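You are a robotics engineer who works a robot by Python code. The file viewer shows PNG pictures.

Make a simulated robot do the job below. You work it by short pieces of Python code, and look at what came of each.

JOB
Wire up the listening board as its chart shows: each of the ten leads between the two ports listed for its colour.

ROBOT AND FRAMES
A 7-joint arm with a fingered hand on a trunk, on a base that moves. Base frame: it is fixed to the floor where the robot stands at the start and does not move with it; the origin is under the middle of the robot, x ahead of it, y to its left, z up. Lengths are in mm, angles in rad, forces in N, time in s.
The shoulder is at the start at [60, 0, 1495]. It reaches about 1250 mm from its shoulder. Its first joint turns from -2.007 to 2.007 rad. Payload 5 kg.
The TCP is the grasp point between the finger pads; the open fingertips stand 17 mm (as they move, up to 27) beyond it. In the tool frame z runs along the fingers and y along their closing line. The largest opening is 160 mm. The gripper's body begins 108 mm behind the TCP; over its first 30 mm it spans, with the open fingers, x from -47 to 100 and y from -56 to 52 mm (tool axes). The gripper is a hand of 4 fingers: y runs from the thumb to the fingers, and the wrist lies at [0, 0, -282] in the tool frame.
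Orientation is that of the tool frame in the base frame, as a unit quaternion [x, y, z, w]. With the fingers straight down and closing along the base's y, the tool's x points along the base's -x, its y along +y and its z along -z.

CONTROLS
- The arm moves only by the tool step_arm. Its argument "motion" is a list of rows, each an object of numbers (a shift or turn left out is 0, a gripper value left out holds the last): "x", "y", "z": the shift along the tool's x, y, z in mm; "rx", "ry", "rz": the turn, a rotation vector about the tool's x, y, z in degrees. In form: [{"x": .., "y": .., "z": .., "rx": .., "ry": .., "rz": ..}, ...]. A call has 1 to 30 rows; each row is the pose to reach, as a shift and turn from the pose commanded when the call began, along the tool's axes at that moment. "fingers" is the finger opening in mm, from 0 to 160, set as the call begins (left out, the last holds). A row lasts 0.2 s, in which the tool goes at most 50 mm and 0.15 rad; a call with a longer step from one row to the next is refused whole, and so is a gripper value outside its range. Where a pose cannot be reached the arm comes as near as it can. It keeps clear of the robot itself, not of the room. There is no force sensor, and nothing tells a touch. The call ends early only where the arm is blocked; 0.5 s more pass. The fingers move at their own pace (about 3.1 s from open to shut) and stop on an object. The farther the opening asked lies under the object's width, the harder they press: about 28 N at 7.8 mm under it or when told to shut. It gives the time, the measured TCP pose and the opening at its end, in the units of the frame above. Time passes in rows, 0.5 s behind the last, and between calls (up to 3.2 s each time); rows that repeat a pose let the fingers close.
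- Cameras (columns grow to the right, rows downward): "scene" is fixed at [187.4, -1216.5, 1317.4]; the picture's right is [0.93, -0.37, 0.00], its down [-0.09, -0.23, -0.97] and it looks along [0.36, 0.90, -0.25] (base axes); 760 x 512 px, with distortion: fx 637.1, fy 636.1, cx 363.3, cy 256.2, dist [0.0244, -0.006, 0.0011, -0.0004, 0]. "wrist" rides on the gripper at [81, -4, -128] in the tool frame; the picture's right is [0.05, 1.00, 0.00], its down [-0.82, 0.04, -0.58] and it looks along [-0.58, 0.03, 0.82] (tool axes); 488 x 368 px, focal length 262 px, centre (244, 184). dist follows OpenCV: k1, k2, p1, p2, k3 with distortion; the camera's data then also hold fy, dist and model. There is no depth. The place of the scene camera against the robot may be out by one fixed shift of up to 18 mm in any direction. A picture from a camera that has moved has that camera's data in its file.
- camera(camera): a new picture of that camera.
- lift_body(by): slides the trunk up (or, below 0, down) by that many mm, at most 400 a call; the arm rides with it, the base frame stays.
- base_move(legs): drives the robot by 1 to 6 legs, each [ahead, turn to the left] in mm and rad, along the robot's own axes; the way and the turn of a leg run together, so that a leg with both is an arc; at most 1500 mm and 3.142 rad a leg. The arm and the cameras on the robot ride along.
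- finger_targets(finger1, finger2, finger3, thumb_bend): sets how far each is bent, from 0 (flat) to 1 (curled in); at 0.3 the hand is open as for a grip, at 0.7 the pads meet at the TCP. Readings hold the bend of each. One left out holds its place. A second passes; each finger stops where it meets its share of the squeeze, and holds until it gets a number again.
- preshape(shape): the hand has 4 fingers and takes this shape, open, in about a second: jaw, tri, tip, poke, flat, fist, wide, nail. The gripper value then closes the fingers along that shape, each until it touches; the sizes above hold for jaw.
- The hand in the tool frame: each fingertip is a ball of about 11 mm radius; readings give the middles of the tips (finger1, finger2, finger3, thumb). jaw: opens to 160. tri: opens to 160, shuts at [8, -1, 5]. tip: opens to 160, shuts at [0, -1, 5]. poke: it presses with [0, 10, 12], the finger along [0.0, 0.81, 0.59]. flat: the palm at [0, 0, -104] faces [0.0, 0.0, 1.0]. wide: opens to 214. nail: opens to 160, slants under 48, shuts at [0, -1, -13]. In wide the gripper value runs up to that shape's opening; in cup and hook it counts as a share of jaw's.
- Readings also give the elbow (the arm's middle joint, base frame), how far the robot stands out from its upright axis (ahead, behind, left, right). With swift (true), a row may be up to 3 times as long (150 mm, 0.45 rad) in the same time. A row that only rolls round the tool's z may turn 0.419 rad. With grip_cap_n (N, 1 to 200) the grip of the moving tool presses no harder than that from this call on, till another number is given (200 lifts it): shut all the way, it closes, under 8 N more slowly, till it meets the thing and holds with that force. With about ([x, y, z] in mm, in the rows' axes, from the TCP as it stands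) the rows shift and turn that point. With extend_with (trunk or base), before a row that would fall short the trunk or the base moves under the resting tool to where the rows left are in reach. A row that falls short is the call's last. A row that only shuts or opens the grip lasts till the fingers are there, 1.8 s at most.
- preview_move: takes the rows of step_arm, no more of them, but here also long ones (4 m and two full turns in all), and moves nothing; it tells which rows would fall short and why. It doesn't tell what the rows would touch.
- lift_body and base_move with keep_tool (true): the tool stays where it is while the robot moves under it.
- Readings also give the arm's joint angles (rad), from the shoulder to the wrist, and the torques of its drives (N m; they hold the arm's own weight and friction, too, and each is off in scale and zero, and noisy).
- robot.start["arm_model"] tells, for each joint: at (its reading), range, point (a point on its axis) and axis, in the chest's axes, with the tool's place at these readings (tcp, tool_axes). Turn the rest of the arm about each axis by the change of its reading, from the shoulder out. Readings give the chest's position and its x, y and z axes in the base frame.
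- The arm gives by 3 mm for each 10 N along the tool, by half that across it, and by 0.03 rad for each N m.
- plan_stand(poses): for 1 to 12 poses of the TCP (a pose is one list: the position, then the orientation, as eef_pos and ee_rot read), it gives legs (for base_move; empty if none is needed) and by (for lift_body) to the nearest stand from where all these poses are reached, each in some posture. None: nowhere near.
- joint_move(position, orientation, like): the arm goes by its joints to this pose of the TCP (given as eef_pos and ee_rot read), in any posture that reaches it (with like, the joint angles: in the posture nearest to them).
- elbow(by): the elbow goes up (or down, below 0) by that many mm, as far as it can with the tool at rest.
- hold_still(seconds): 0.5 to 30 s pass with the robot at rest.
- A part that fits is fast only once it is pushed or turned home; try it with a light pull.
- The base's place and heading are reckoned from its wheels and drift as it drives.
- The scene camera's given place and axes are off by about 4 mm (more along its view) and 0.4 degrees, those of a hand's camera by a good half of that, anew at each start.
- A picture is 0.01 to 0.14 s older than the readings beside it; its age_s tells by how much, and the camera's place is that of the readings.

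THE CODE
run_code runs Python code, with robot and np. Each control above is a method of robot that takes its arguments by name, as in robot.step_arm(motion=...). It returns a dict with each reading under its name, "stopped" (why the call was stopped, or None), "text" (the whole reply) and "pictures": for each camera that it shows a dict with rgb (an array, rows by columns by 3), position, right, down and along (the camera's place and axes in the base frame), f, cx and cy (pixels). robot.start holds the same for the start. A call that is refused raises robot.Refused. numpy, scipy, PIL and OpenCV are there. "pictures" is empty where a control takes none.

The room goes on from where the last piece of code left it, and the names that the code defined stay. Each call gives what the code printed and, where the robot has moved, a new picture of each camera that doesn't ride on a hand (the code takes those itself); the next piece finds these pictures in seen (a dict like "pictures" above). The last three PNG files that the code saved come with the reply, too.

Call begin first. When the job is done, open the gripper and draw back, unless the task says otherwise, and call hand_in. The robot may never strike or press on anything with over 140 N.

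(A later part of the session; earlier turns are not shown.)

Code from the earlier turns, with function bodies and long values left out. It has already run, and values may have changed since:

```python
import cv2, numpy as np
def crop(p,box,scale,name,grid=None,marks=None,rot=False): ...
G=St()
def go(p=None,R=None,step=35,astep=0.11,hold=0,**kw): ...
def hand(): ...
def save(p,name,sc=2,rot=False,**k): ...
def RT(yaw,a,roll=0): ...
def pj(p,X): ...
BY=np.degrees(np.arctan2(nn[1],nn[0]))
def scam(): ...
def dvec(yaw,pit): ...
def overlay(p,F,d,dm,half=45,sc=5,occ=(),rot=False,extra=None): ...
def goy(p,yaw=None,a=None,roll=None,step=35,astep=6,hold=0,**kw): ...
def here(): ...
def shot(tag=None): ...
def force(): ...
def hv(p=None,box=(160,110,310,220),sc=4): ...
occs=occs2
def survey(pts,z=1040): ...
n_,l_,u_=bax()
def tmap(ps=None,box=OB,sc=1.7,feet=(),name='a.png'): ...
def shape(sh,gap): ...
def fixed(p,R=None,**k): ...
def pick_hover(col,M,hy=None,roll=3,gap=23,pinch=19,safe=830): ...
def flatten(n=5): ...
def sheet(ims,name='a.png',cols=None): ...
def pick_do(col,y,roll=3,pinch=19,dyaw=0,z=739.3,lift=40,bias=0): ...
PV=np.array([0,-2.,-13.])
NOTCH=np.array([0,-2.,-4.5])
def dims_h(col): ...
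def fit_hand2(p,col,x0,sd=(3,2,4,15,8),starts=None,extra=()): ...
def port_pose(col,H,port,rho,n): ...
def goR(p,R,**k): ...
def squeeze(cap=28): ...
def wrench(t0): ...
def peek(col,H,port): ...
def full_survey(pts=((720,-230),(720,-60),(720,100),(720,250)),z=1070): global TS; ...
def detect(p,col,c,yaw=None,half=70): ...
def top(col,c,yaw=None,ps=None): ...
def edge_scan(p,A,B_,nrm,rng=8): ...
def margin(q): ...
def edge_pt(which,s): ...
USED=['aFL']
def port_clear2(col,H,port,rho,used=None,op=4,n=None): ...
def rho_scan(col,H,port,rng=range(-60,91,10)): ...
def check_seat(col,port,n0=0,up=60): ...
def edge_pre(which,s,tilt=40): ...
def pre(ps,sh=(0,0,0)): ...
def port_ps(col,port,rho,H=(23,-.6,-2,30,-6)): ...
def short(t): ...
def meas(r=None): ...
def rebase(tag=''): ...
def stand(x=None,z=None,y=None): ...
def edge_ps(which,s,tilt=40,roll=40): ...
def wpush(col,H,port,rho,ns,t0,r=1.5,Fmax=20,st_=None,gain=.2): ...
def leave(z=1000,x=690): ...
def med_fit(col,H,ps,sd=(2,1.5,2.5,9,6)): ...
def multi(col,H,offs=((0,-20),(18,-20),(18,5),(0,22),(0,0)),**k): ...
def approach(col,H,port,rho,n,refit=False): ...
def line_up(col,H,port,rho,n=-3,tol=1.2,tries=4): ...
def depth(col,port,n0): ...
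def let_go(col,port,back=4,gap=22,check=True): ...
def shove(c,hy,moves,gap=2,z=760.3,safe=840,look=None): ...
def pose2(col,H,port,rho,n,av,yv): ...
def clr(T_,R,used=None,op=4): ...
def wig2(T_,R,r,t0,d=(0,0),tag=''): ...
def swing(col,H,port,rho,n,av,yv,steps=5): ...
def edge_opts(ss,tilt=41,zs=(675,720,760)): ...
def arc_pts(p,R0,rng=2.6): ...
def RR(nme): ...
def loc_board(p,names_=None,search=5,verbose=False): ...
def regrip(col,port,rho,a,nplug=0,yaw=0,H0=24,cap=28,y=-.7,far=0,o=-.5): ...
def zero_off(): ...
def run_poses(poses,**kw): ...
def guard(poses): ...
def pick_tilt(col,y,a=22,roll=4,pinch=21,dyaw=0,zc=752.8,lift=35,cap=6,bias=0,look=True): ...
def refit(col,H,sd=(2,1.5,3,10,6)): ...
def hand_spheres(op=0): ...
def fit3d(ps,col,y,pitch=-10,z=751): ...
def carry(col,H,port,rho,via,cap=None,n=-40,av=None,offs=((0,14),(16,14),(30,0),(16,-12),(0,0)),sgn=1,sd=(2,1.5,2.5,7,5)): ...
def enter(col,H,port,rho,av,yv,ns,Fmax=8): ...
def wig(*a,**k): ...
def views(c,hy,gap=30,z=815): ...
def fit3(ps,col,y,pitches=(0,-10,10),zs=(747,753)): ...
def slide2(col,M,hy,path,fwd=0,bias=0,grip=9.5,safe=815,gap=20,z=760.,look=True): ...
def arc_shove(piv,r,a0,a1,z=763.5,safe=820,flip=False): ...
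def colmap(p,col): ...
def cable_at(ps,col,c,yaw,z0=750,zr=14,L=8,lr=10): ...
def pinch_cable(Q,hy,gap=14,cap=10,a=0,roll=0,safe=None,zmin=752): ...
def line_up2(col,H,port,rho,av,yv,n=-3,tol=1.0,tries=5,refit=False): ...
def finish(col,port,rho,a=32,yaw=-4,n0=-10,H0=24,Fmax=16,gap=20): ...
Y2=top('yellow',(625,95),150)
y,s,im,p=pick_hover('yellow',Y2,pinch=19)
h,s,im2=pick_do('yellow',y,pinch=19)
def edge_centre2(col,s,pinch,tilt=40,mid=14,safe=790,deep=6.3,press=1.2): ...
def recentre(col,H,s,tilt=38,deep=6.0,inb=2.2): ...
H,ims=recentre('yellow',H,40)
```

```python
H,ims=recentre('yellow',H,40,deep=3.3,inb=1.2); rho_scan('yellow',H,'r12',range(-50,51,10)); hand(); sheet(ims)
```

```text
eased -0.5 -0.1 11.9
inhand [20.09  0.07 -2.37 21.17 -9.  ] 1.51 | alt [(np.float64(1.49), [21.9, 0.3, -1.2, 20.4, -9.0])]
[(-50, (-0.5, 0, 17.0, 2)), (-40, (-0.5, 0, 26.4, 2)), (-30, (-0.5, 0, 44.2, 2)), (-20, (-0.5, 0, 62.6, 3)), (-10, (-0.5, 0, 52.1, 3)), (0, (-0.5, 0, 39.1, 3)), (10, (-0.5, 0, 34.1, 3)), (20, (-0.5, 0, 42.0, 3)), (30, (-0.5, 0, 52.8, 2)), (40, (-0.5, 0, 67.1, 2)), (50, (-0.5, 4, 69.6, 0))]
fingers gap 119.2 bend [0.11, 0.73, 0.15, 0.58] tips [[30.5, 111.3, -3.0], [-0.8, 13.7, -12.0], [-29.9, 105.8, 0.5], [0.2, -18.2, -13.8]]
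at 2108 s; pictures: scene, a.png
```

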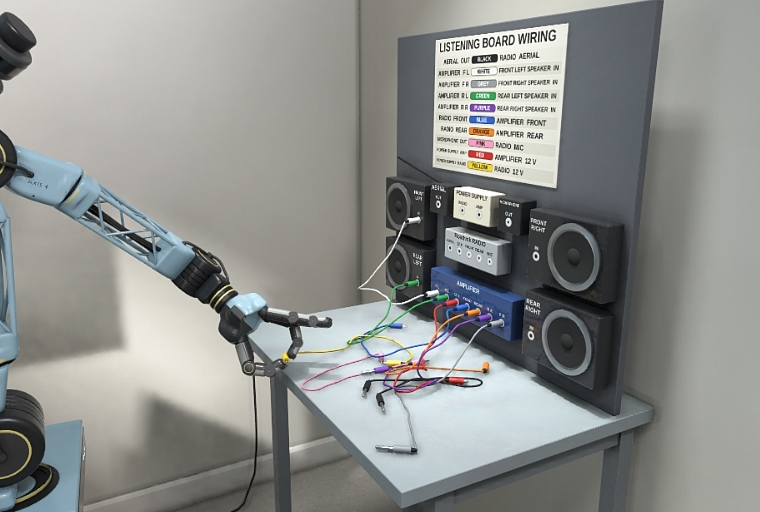

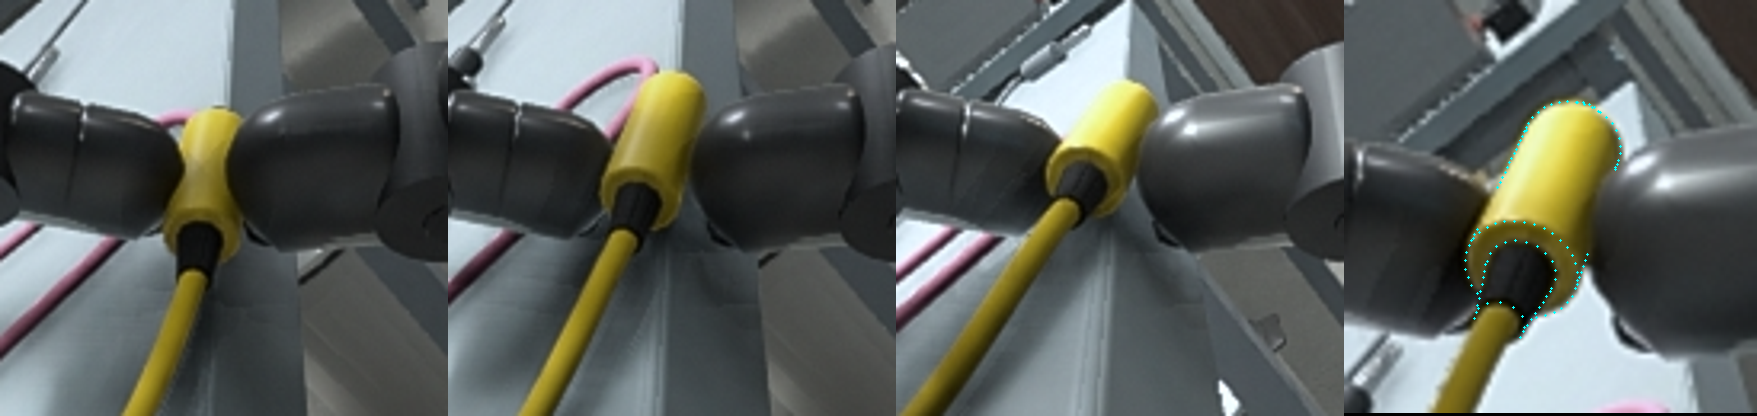

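```python
goy(here()+[40,0,30],a=20,roll=15,step=12,astep=4); squeeze(22); stand(z=780); H[0]=21; H[2]=-1.8
H,ims=carry('yellow',H,'r12',-8,[([600,20,880],-60,20,5),([720,10,970],BY,22,-8)],av=24,offs=((0,18),(18,18),(18,-20),(-18,-20),(0,0)))
for rho in (-25,-15,-8,0): print(rho,[(av,yv,port_clear2('yellow',[*H[:3],av,yv],'r12',rho)[:2]) for av,yv in ((H[3].round(),H[4].round()),(24,-5),(27,-4))])
sheet(ims)
```

```text
gap 8.2
fingers gap 126.5 bend [0.04, 0.73, 0.0, 0.58] tips [[29.7, 121.2, -10.8], [-0.2, 12.2, -11.9], [-30.1, 126.7, -15.6], [-0.3, -16.9, -14.8]]
trunk kept to [ 0.5 -1.4 -1. ] [ 0.09 -0.25 -0.09] [-102.6, -1.1, 0.001] 778.1 None
t 2127.1 pos [841.7  22.  954. ] err [ 1.21 -1.43  0.07] rerr(deg) [ 0.04 -0.36 -0.3 ] gap 126.3 q [0.166, 0.602, 0.391, 1.0, -0.312, 1.161, -1.684]
inhand [20.94 -0.1  -2.08 19.9  -5.1 ] 1.18 | alt []
-25 [(np.float64(20.0), np.float64(-5.0), (-1.5, 4)), (24, -5, (3.6, 0)), (27, -4, (4.6, 0))]
-15 [(np.float64(20.0), np.float64(-5.0), (-2.0, 4)), (24, -5, (3.6, 0)), (27, -4, (4.6, 0))]
-8 [(np.float64(20.0), np.float64(-5.0), (-2.3, 4)), (24, -5, (3.6, 0)), (27, -4, (4.6, 0))]
0 [(np.float64(20.0), np.float64(-5.0), (-2.3, 4)), (24, -5, (3.6, 0)), (27, -4, (4.6, 0))]
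at 2132 s; pictures: scene, a.png
```

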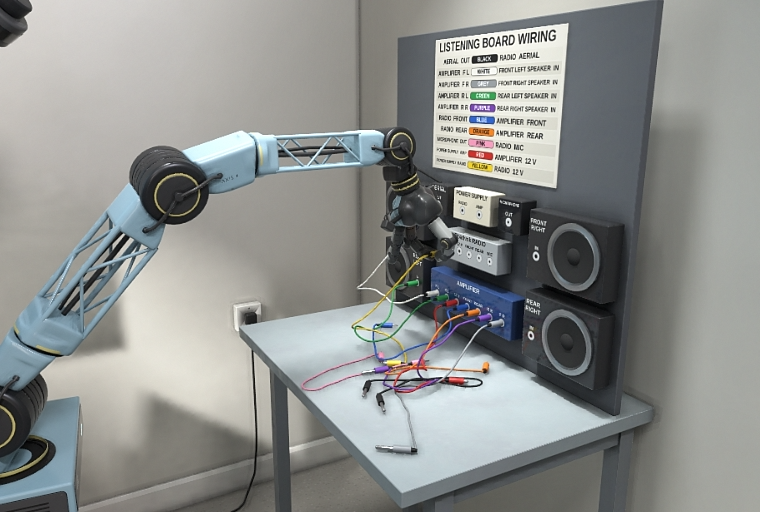

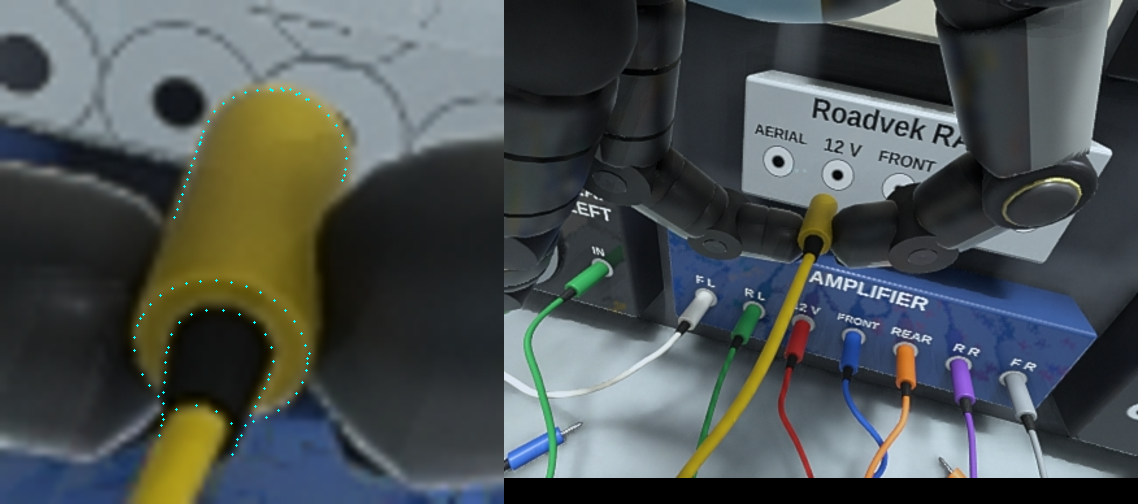

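```python
H,tb,im=line_up2('yellow',H,'r12',-8,22,-5,tol=.8)
t0,n,im2=enter('yellow',H,'r12',-8,22,-5,(-1,1,3,5),Fmax=7)
H2,tb,im3,p=peek('yellow',H,'r12'); sheet([im,im2,im3])
```

```text
loc {'a12': 23, 'aF': 34, 'aFL': 39, 'aFR': 38, 'aR': 36, 'aRL': 35, 'aRR': 36, 'r12': 34, 'rAer': 48, 'rF': 8, 'rMic': 26, 'sRL': 37} [ 1.07  0.22 -0.2 ] [ 0.11 -0.09 -0.02] mad 0.1
tip n,l,u [-8.47 -1.12  1.12] dir deg [-0.17  2.41] hand off [ 2.07 -0.68  0.18]
loc {'a12': 22, 'aF': 33, 'aFL': 39, 'aFR': 35, 'aR': 37, 'aRL': 36, 'aRR': 37, 'r12': 34, 'rAer': 47, 'rMic': 29, 'sRL': 35} [0.56 0.74 1.08] [0.04 0.04 0.11] mad 0.11
tip n,l,u [-3.14 -0.16 -0.1 ] dir deg [-0.15  2.4 ] hand off [ 2.01 -0.68 -0.05]
-1 lag [-0.5 -0.3 -0.5] F [-0.  0. -1.]
1 lag [-0.9 -1.  -0.7] F [-0. -0.  0.]
3 lag [-1.2 -0.4 -0.7] F [ 0.  0. -0.]
5 lag [-0.  -0.3 -0.8] F [3. 1. 0.]
loc {'a12': 31, 'aF': 32, 'aFL': 38, 'aFR': 40, 'aR': 34, 'aRL': 33, 'aRR': 33, 'r12': 27, 'rAer': 42, 'rMic': 45, 'sRL': 33} [-0.53 -0.15  0.52] [-0.05  0.    0.01] mad 0.09
inhand [20.8  -0.12 -2.73 20.23 -4.5 ] 1.15 | alt []
tip n,l,u [ 4.2  -0.23  0.32] dir deg [0.43 2.12] hand off [ 1.52 -1.18 -0.36]
at 2141 s; pictures: scene, a.png
```

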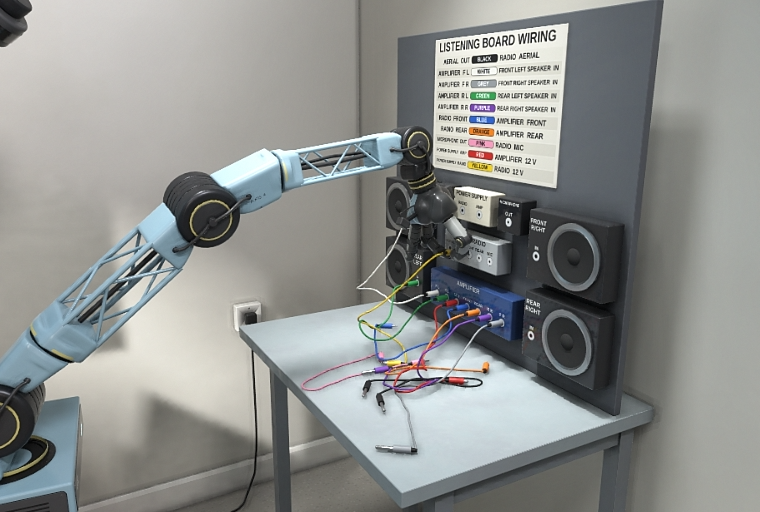

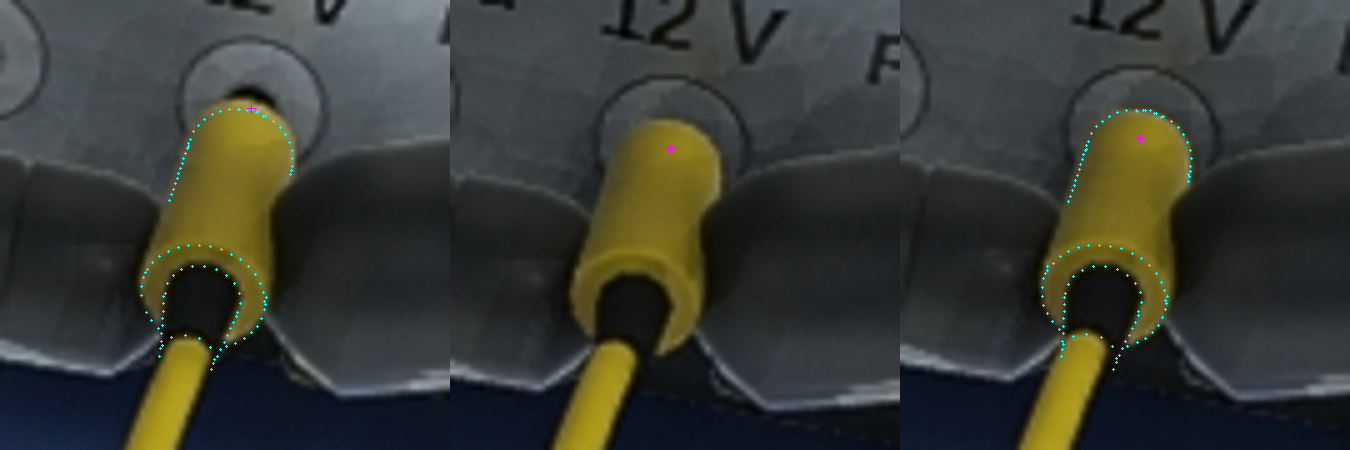

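```python
h=swing('yellow',H2,'r12',-8,5,28,-3.5); print(wrench(t0))
d,n,F=wpush('yellow',h,'r12',-8,[7,9,11,13,15,17],t0,r=1.2,Fmax=15,gain=.1); i1=hv(box=(190,110,300,220),sc=3.6)
x,ims=let_go('yellow','r12',back=4); sheet([i1]+ims)
```

```text
[ 1.82 -0.88  0.44]
7 lag [-1.7 -1.   0.1] F [ 4. -0. -0.]
9 lag [-0.9 -1.2  0.8] F [ 7. -0.  2.]
11 lag [-2.1 -0.9 -0.2] F [5. 0. 1.]
13 lag [-1.6 -1.4 -0.4] F [ 8. -0.  2.]
15 lag [-1.5 -1.2 -0.8] F [ 5. -0.  3.]
17 lag [-0.3 -0.9 -3. ] F [ 5. -0.  3.]
loc {'a12': 37, 'aF': 34, 'aFL': 38, 'aFR': 37, 'aR': 36, 'aRL': 37, 'aRR': 35, 'psR': 46, 'r12': 35, 'rF': 19, 'rMic': 48, 'rR': 33, 'sRL': 36} [0.76 0.56 1.02] [-0.06 -0.07 -0.02] mad 0.11
loc {'a12': 23, 'aF': 34, 'aFL': 39, 'aR': 35, 'aRL': 36, 'aer': 29, 'psR': 48, 'r12': 33, 'rAer': 48, 'rF': 47, 'rMic': 47, 'rR': 48} [ 0.77 -0.24  0.3 ] [-0.04 -0.05 -0.15] mad 0.1
seat [-6.06  0.51 -0.18 -4.06  2.93] 1.15
at 2159 s; pictures: scene, a.png
```

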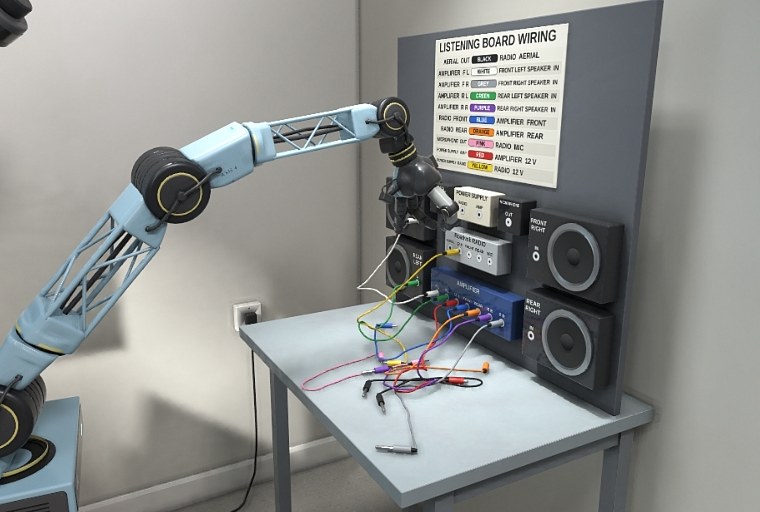

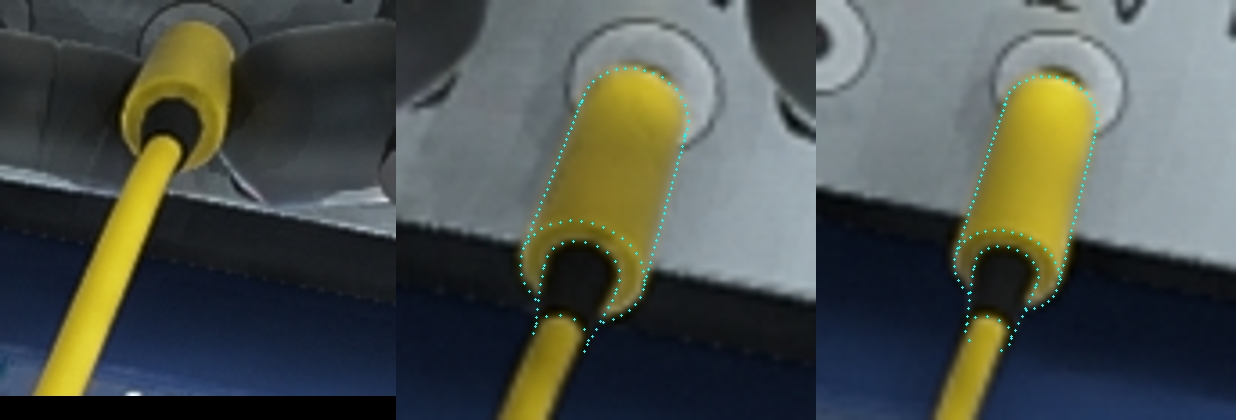

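```python
def come_back(col,port,rho,a,yaw,n0,H0=24,o=0,y=-.7):
    hb=np.array([H0,y,o,a,yaw]); T_,R=port_pose(col,hb,port,rho,dims_h(col)['Lp']+n0); zt=R.apply([0,0,1]); side=zt-n_*(zt@n_); side/=np.linalg.norm(side)
    goR(T_-n_*14-side*32,R,step=12,astep=.06,hold=2); p=shot(); pm,Rm,_,_=loc_board(p); G.off=pm-G.p
    goR(T_-n_*6-side*14,R,step=7,hold=1); return hb,T_,R
def regrip2(col,port,rho,a,yaw,x,H0=24,cap=28):
    Lp=dims_h(col)['Lp']; hb=np.array([H0,-.7,0,a,yaw]); n=Lp+x[0]; T_,R=port_pose(col,hb,port,rho,n); print('clear',port_clear2(col,hb,port,rho))
    sh=l_*(x[1]-H0*np.radians(x[3]))+u_*(x[2]-H0*np.radians(x[4])); zt=R.apply([0,0,1]); side=zt-n_*(zt@n_); side/=np.linalg.norm(side); sh=side*(sh@side)+.5*(sh-side*(sh@side))
    for k in range(3):
        goR(T_+sh,R,step=5,astep=.05,hold=2); p=shot(); pm,Rm,_,_=loc_board(p); e=np.array([n_,l_,u_])@(pm-T_-sh); G.off=G.off+.7*(pm-G.p-G.off)
        if abs((pm-T_-sh)@side)<.7 and np.linalg.norm(e)<1.8: break
    print('regrip err',e.round(1)); i1=hv(box=(180,110,310,220),sc=3.4)
    t0=force(); go(fingers=0,grip_cap_n=cap,hold=4); g=G.last['finger_gap']; flatten(); print('gap',g,wrench(t0).round(1))
    return hb,n,t0,[i1,hv(box=(180,110,310,220),sc=3.4)]
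come_back('yellow','r12',-8,30,-3,-6)
hb,n,t0,ims=regrip2('yellow','r12',-8,30,-3,x)
d,n,F=wpush('yellow',hb,'r12',-8,[n+2,n+4,n+6,n+8,n+10,n+12,n+14],t0,r=1.2,Fmax=15,gain=.1); sheet(ims+[hv(box=(180,110,310,220),sc=3.4)])
```

```text
clear (8.8, 0, 46.3, 3)
regrip err [-0.3 -0.7 -0.4]
gap 6.7 [-1.3  0.2  1.3]
5.3 lag [-2.1  0.  -0.9] F [ 6. -0.  2.]
7.3 lag [-1.6 -0.1  0.5] F [ 8. -1.  4.]
9.3 lag [-1.8  0.1 -0.9] F [ 6. -1.  3.]
11.3 lag [-2.6 -0.2 -1.4] F [8. 0. 3.]
13.3 lag [-3.5 -1.4 -0.3] F [12.  1.  4.]
15.3 lag [-5.6 -1.2 -2.5] F [15.  2.  6.]
at 2177 s; pictures: scene, a.png
```

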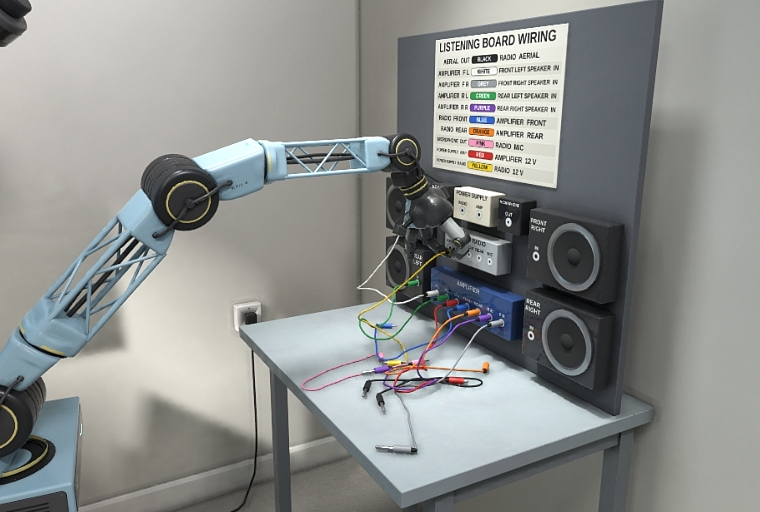

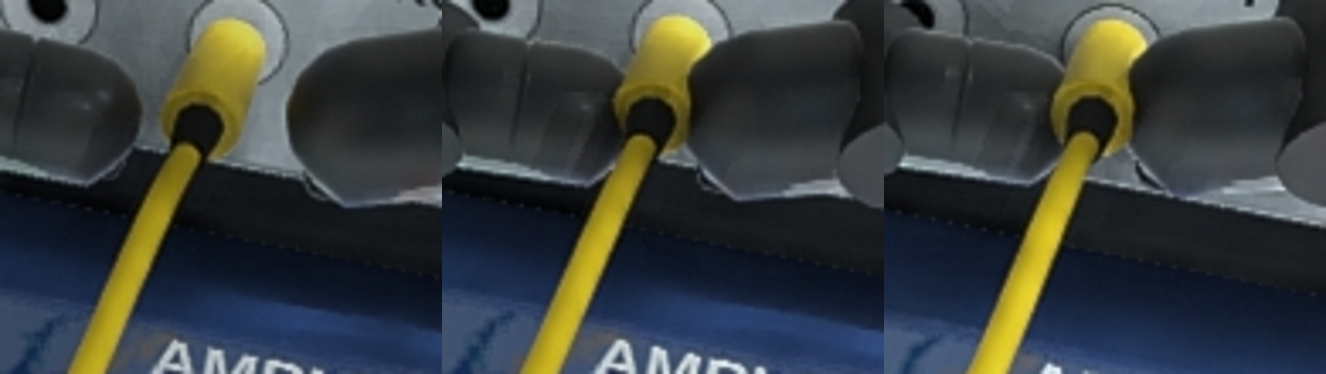

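```python
d,n,F=wpush('yellow',hb,'r12',-8,[16.5],t0,r=1.5,Fmax=15,gain=.1,st_=d+[0,-.7])
x,ims=let_go('yellow','r12',back=5); sheet(ims,'b.png')
def leave(z=1010,x=660):
    goy(here()-n_*60+[0,0,20],step=15); goy([x,here()[1],max(z,min(here()[2],1060))],BY,15,0,step=25); zero_off()
if x[0]>-1.2:
    USED.append('r12'); leave(); full_survey(pts=((660,-250),(660,-80),(660,100))); tmap()
```

```text
16.5 lag [-5.1 -1.3 -3.1] F [18.  1.  4.]
loc {'a12': 23, 'aF': 33, 'aFL': 38, 'aFR': 37, 'aR': 36, 'aRL': 35, 'aRR': 36, 'psR': 48, 'r12': 34, 'rF': 20, 'rMic': 48, 'rR': 33, 'sRL': 34} [-0.15  1.3   0.04] [-0.04 -0.19 -0.04] mad 0.08
loc {'a12': 18, 'aF': 35, 'aFL': 38, 'aR': 37, 'aRL': 32, 'aer': 35, 'psA': 7, 'psR': 48, 'r12': 32, 'rAer': 48, 'rF': 48, 'rMic': 48, 'rR': 48} [ 1.84  1.3  -0.97] [-0.05 -0.02 -0.1 ] mad 0.09
seat [ 0.35 -0.03 -0.13 -0.65  0.89] 1.24
at 2202 s; pictures: scene, b.png, a.png
```

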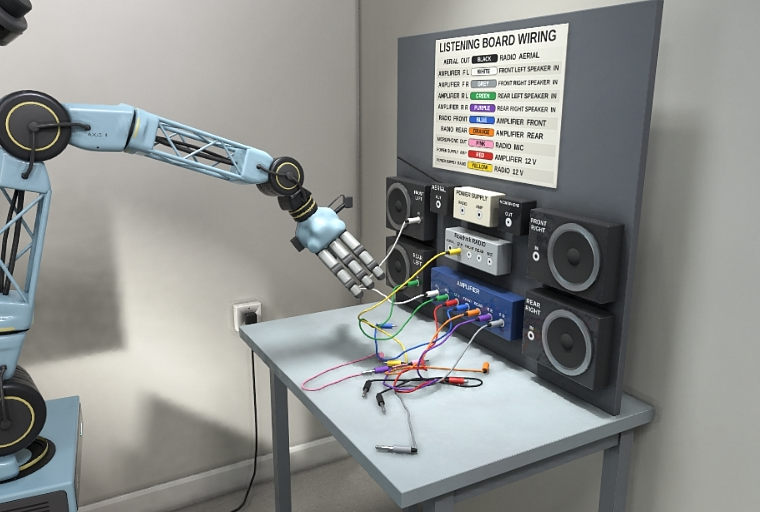

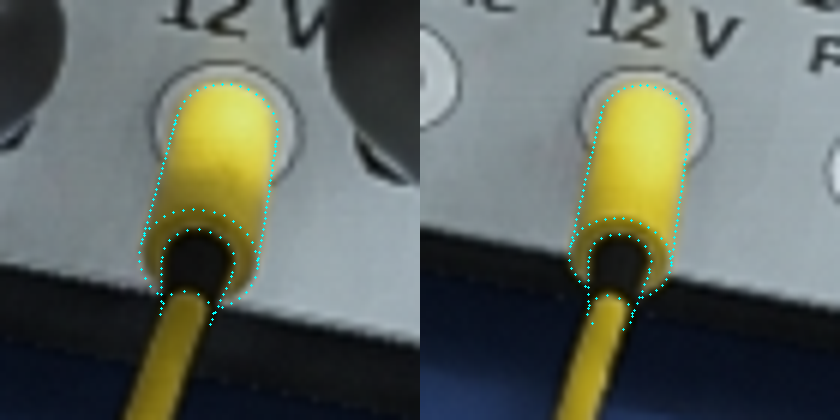

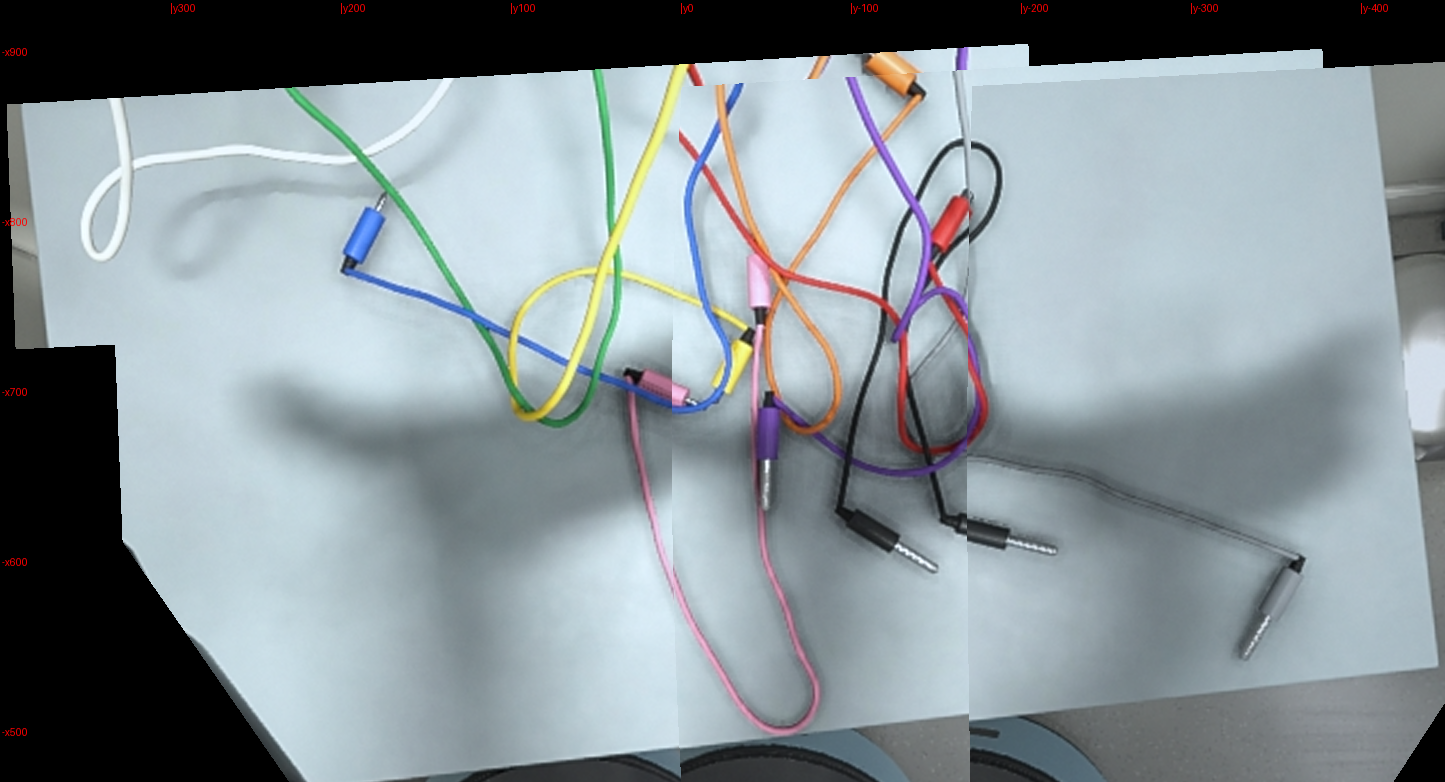

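```python
stand(z=740); B1=top('blue',(792,187),-25)
goy([640,150,920],-90,0,0); shape('tip',30); G.mode='tip'; goy([650,170,900],20,0,0)
ps=[]
for q,yw,a_,r_ in (([700,215,850],-10,10,-10),([690,130,880],30,10,15),([720,185,860],10,0,0)):
    goy(q,yw,a_,r_,step=20,hold=2); ps.append(shot())
b=fit3(ps,'blue',B1); Q,yw,pt=cable_at(ps,'blue',(760,163),-110,z0=760,zr=20)
sheet([save(q,None,1.25,rot=True,marks=pj(q,Q+np.array([-8,0,8])[:,None]*dvec(yw,pt))) for q in ps])
```

```text
trunk kept to [ 0.2 -0.3  0.4] [ 0.03 -0.17 -0.11] [-102.6, -1.1, 0.001] 742.1 None
blue [790.51 185.62 -26.65] 1.41
blue [791.  186.2 744.6 -27.6   0.2] 0.94
cable [757.1 164.1 758.9] yaw -96.7 pitch -7.4 score 0.71
at 2223 s; pictures: scene, a.png
```

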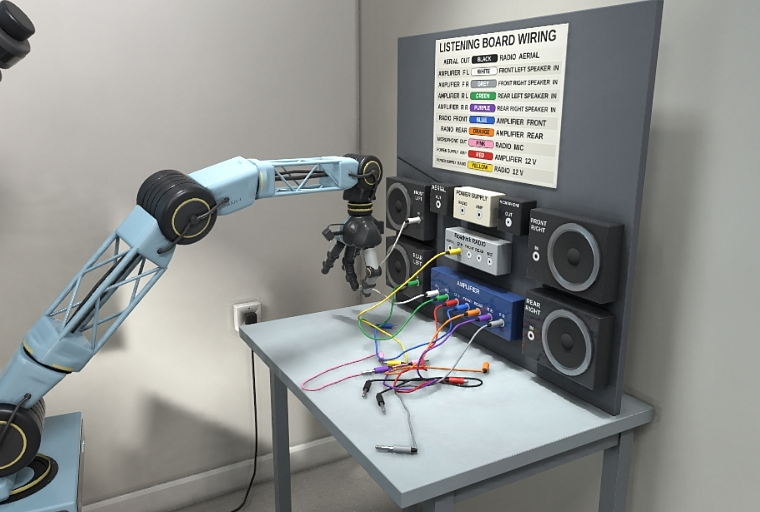

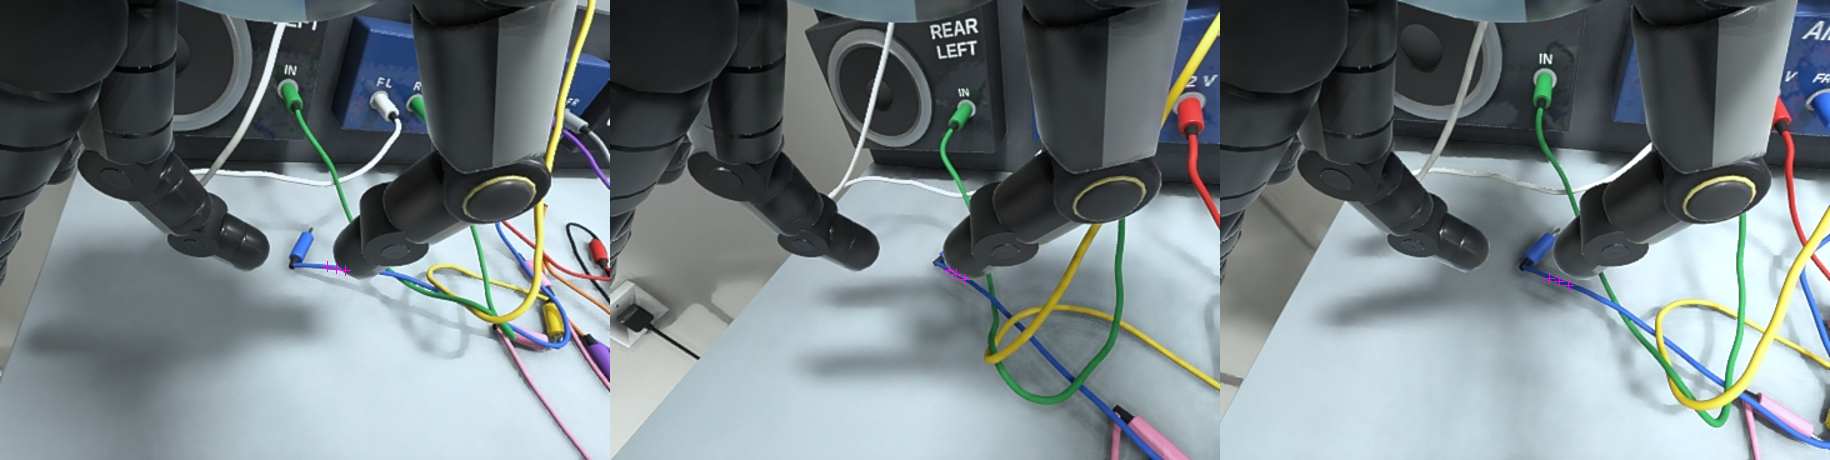

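```python
Q=np.array([761.,169.,757.]); goy([720,175,850],68,0,0,step=15); shape('tip',18); goy([755,170,815],68,0,0,step=10,hold=2); p=shot(); ps.append(p)
Q,yw,pt=cable_at([ps[0],ps[2],p],'blue',(761,169),-110,z0=757,zr=8,L=10)
i0=save(p,None,1.2,rot=True,marks=pj(p,Q+np.array([-8,0,8])[:,None]*dvec(yw,pt)))
ims=pinch_cable(Q,68,gap=18); goy(here()+[-25,5,25],step=7,hold=1)
sheet([i0]+ims+[crop(scam(),(320,270,470,380),3.5,None)])
```

```text
cable [757.9 170.1 759.9] yaw -112.1 pitch 15.7 score 0.88
down [ 0.62 -0.58  0.17]
tip gap 0.2 bend [0.15, 0.7, 0.15, 0.7] tips [[30.5, 108.8, -2.5], [0.0, 10.1, 7.9], [-30.4, 108.5, -2.0], [-0.4, -13.6, 5.0]]
at 2239 s; pictures: scene, a.png
```

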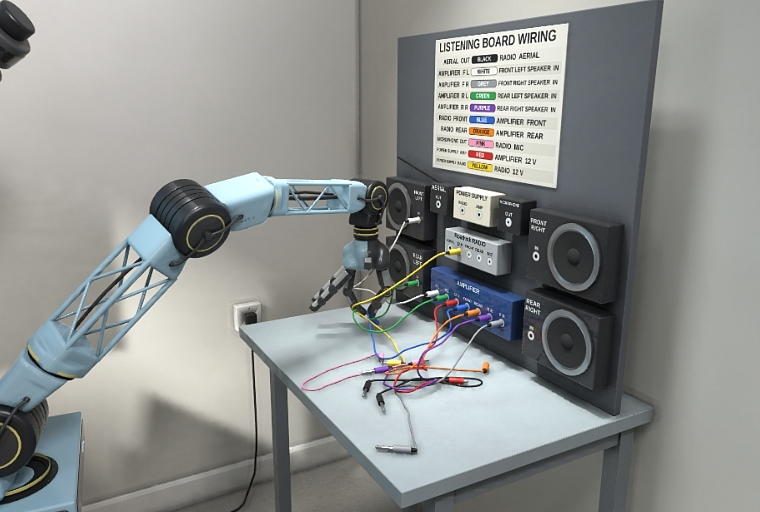

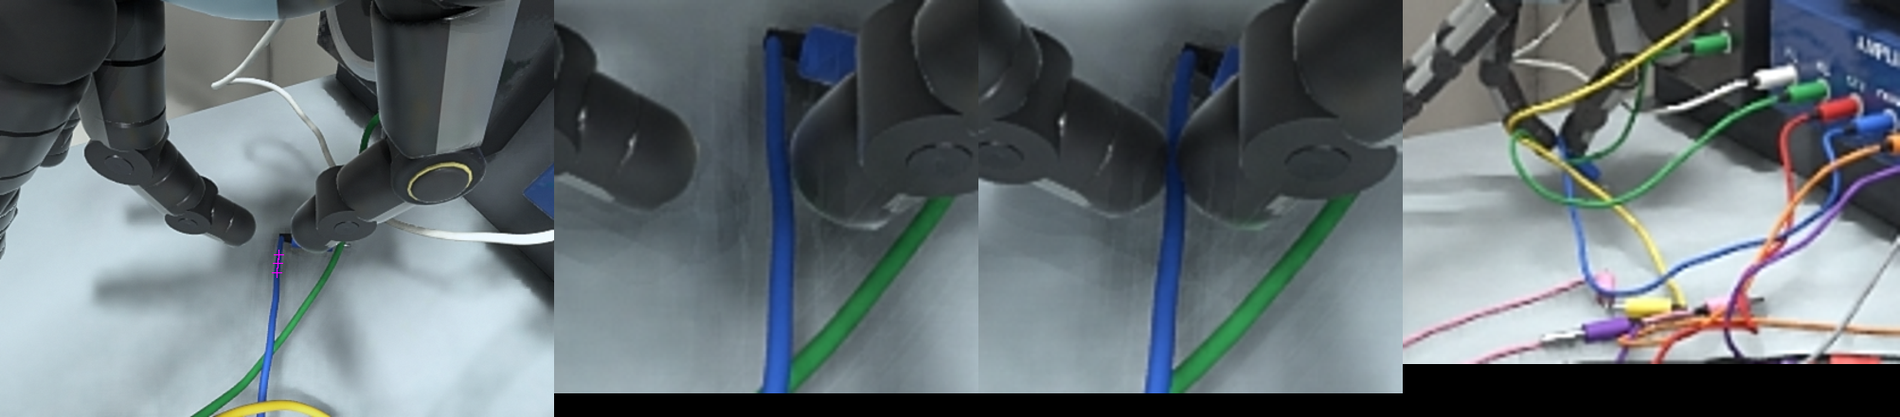

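```python
goy([650,190,795],80,0,0,step=7,astep=4); goy([612,185,783],88,step=6,astep=4); goy([590,180,764],92,step=5,hold=1); i1=save(shot(),None,1.2,rot=True)
go(fingers=16,grip_cap_n=200,hold=3); go(G.p+[0,0,60],step=12,hold=1); i2=save(shot(),None,1.2,rot=True)
goy([590,190,840],10,0,0,step=20,astep=7,hold=2); p=shot()
sheet([i1,i2,save(p,None,1.2,rot=True)])
print(detect(p,'blue',(620,205),None,half=60)[0][:2])
```

```text
(array([604.7 , 207.16,  27.78]), np.float64(0.9874895880185642))
at 2251 s; pictures: scene, a.png
```

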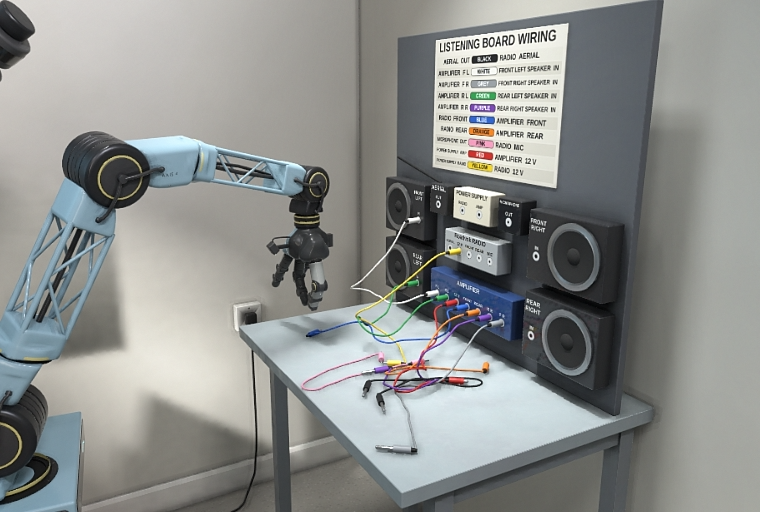

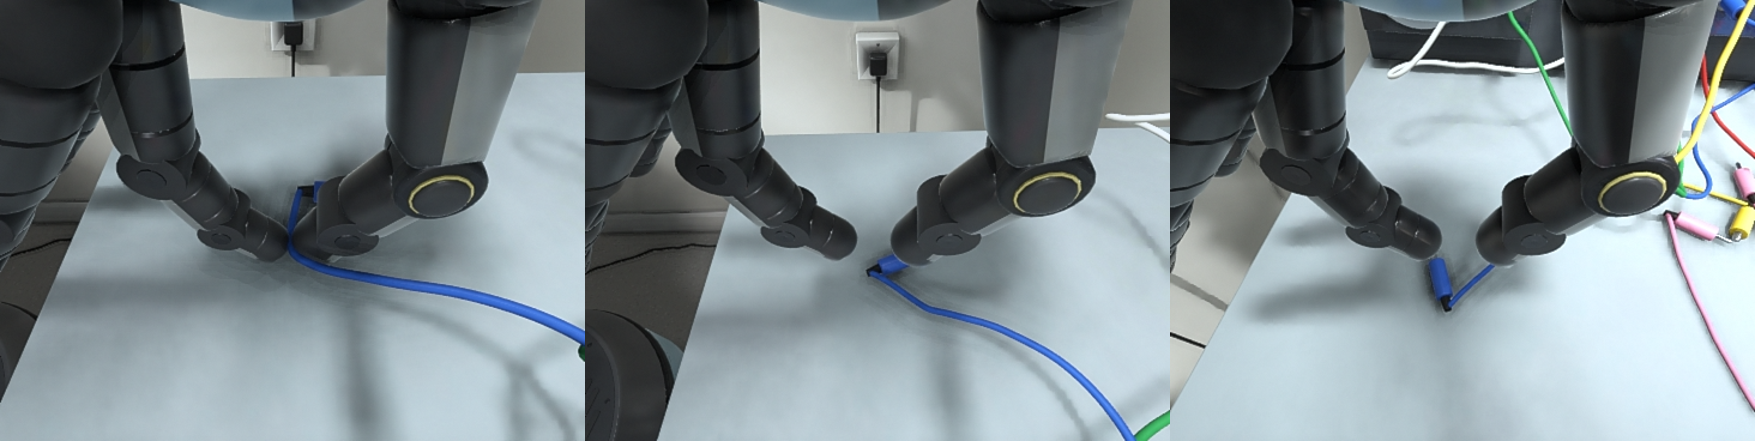

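```python
B1=np.array([604.7,207.2,27.8]); tail=B1[:2]-dvec(B1[2],0)[:2]*25
ims=arc_shove(tail,38,-3,52,z=762,flip=True)
goy([600,200,830],40,0,0,step=20,astep=7,hold=2); p=shot(); B1,s,m=detect(p,'blue',tail+[5,25],None,half=50)[0]; print(B1,s)
sheet(ims[:2]+[save(p,None,1.2,rot=True)])
```

```text
down [ 1.47 -1.05  0.9 ]
[598.29 225.76  82.76] 0.9784177706714093
at 2266 s; pictures: scene, a.png
```

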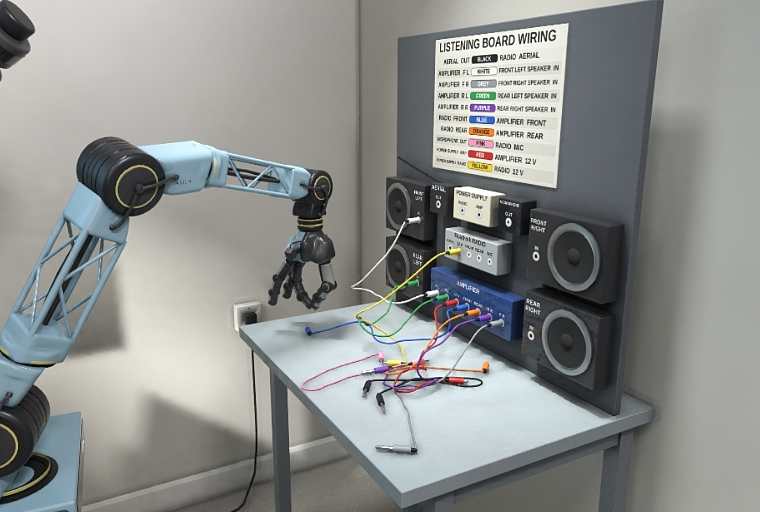

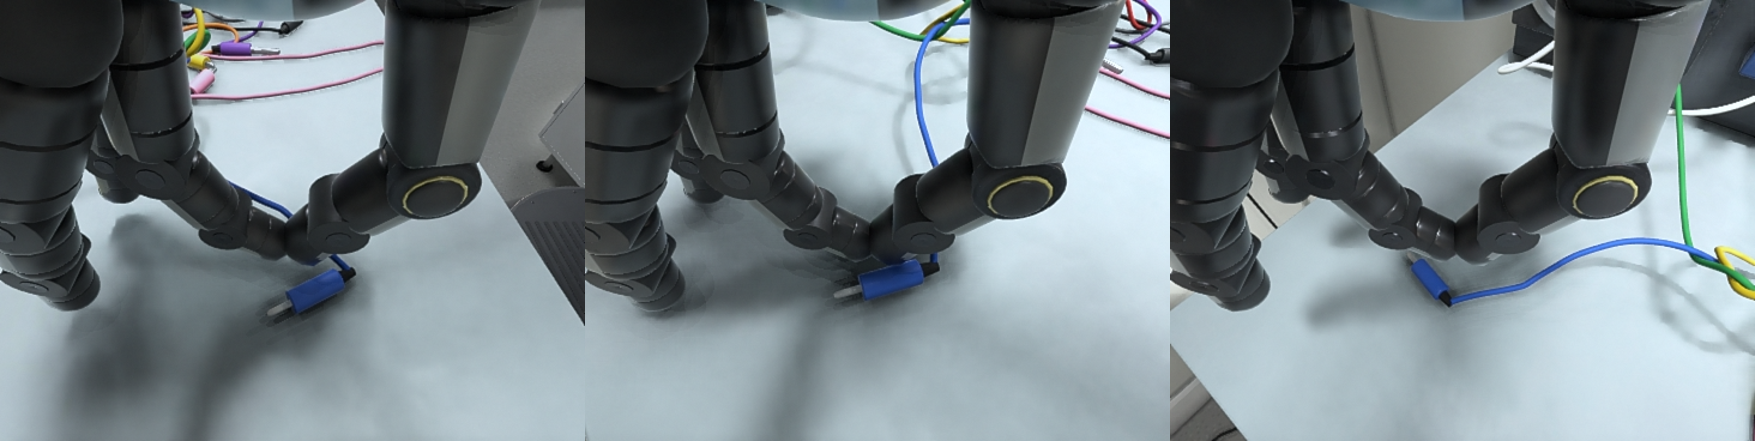

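```python
import inspect
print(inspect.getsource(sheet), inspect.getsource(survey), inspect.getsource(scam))
full_survey(); tmap()
save(scam(),'b.png',1.6)
```

```text
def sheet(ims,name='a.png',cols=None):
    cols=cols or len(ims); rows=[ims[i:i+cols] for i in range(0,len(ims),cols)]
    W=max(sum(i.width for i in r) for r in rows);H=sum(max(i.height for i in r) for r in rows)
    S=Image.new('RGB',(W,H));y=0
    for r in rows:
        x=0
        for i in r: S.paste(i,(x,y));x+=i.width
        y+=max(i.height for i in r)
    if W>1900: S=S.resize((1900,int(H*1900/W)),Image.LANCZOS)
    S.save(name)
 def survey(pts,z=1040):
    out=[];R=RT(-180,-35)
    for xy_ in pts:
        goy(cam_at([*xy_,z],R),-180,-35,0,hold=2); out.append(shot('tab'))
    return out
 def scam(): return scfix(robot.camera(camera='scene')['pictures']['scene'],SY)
at 2283 s; pictures: scene, a.png, b.png
```

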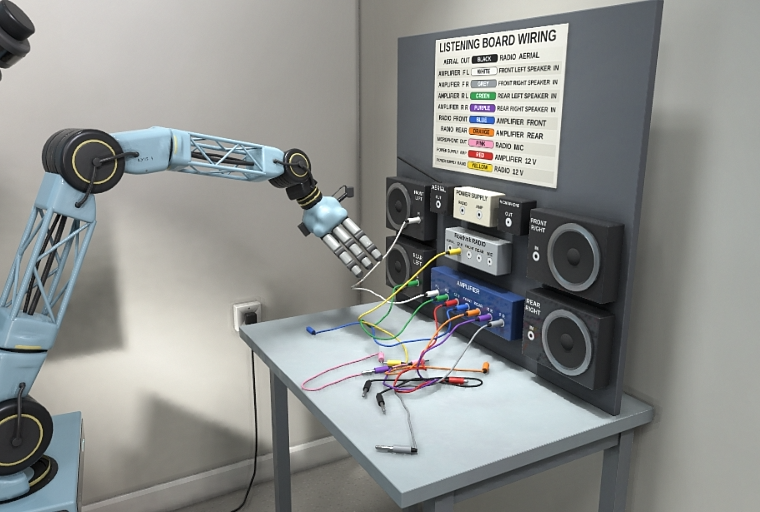

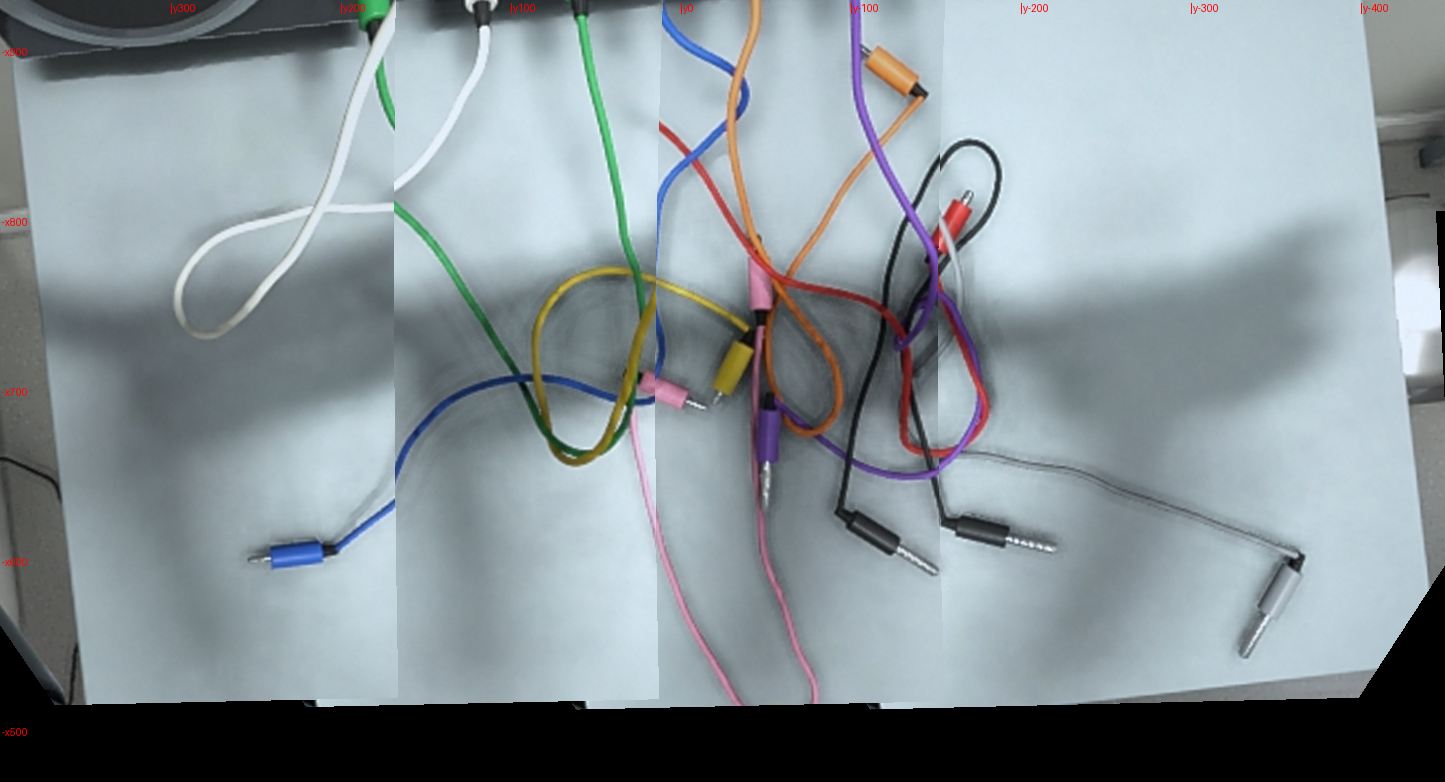

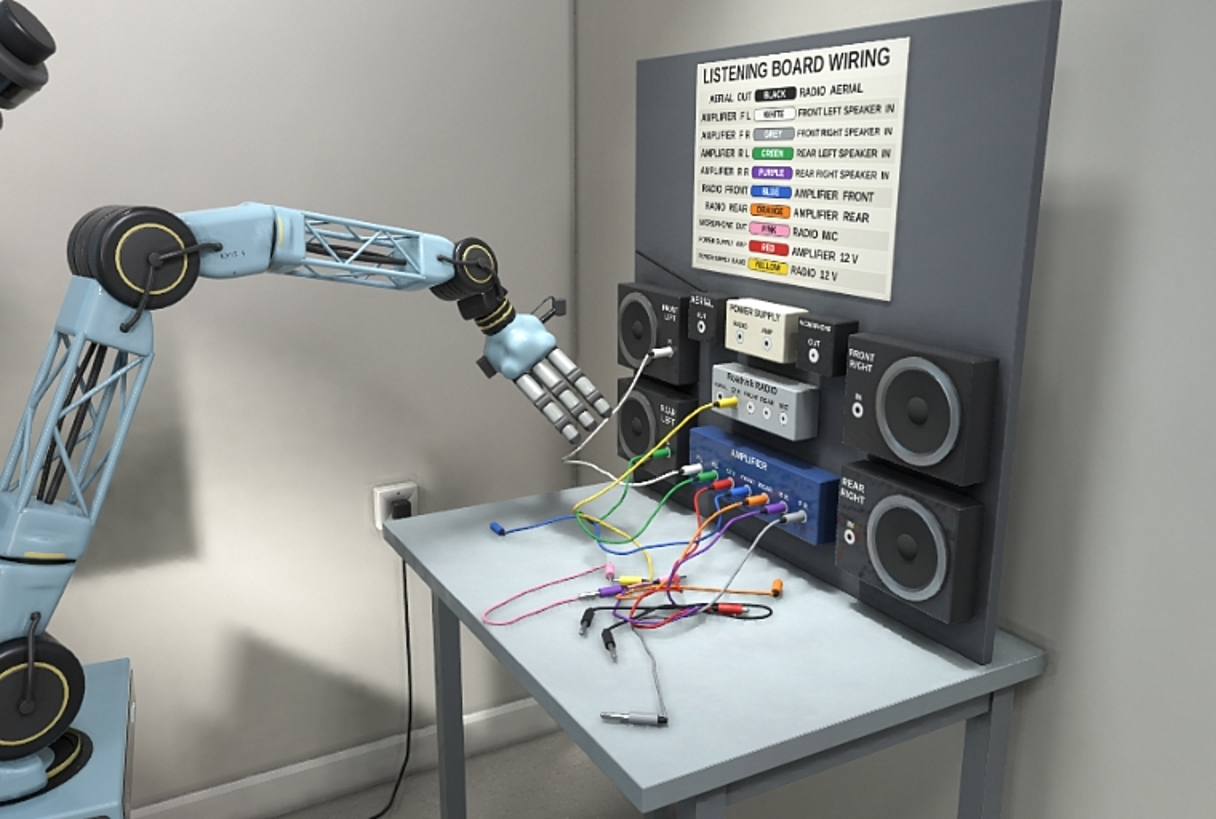

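```python
for Hh in ([23,-1.5,7,10,0],[23,-1.5,7,20,0],[23,-1.5,7,28,0],[23,-.7,0,32,-4]):
    print(Hh); rho_scan('blue',Hh,'rF',range(-10,71,10))
B1=top('blue',(598,226),83)
```

```text
[23, -1.5, 7, 10, 0]
[(-10, (-20.6, 4, -10.6, 1)), (0, (-20.6, 4, -10.5, 1)), (10, (-20.6, 4, -10.4, 1)), (20, (-20.6, 4, -7.8, 1)), (30, (-16.9, 4, -4.9, 1)), (40, (-15.4, 4, -3.0, 1)), (50, (-18.0, 4, -0.4, 1)), (60, (-16.6, 3, 3.1, 1)), (70, (-16.6, 3, 6.1, 1))]
[23, -1.5, 7, 20, 0]
[(-10, (-3.9, 3, -10.6, 1)), (0, (-3.9, 3, -10.5, 1)), (10, (-1.1, 3, -10.4, 1)), (20, (-7.6, 3, -7.3, 1)), (30, (-14.2, 3, -4.4, 1)), (40, (-12.0, 3, -2.3, 1)), (50, (-12.7, 3, 0.5, 1)), (60, (-14.2, 3, 3.9, 1)), (70, (-14.2, 3, 6.9, 1))]
[23, -1.5, 7, 28, 0]
[(-10, (2.5, 0, -10.6, 1)), (0, (1.1, 3, -10.5, 1)), (10, (2.5, 0, -10.3, 1)), (20, (-7.6, 3, -6.7, 1)), (30, (-12.1, 3, -3.6, 1)), (40, (-7.6, 3, -1.4, 1)), (50, (-11.2, 3, 1.5, 1)), (60, (-12.1, 3, 5.0, 1)), (70, (-12.1, 3, 8.0, 1))]
[23, -0.7, 0, 32, -4]
[(-10, (-0.0, 0, -10.8, 1)), (0, (-0.0, 0, -10.6, 1)), (10, (-0.0, 0, -10.5, 1)), (20, (-0.0, 0, -10.4, 1)), (30, (-2.1, 3, -8.7, 1)), (40, (-1.2, 3, -6.5, 1)), (50, (-1.4, 3, -4.7, 1)), (60, (-2.1, 3, -1.3, 1)), (70, (-2.1, 3, 1.7, 1))]
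blue [ 605.13  226.5  -263.03] 1.3
at 2283 s; pictures: none, as the robot has not moved
```

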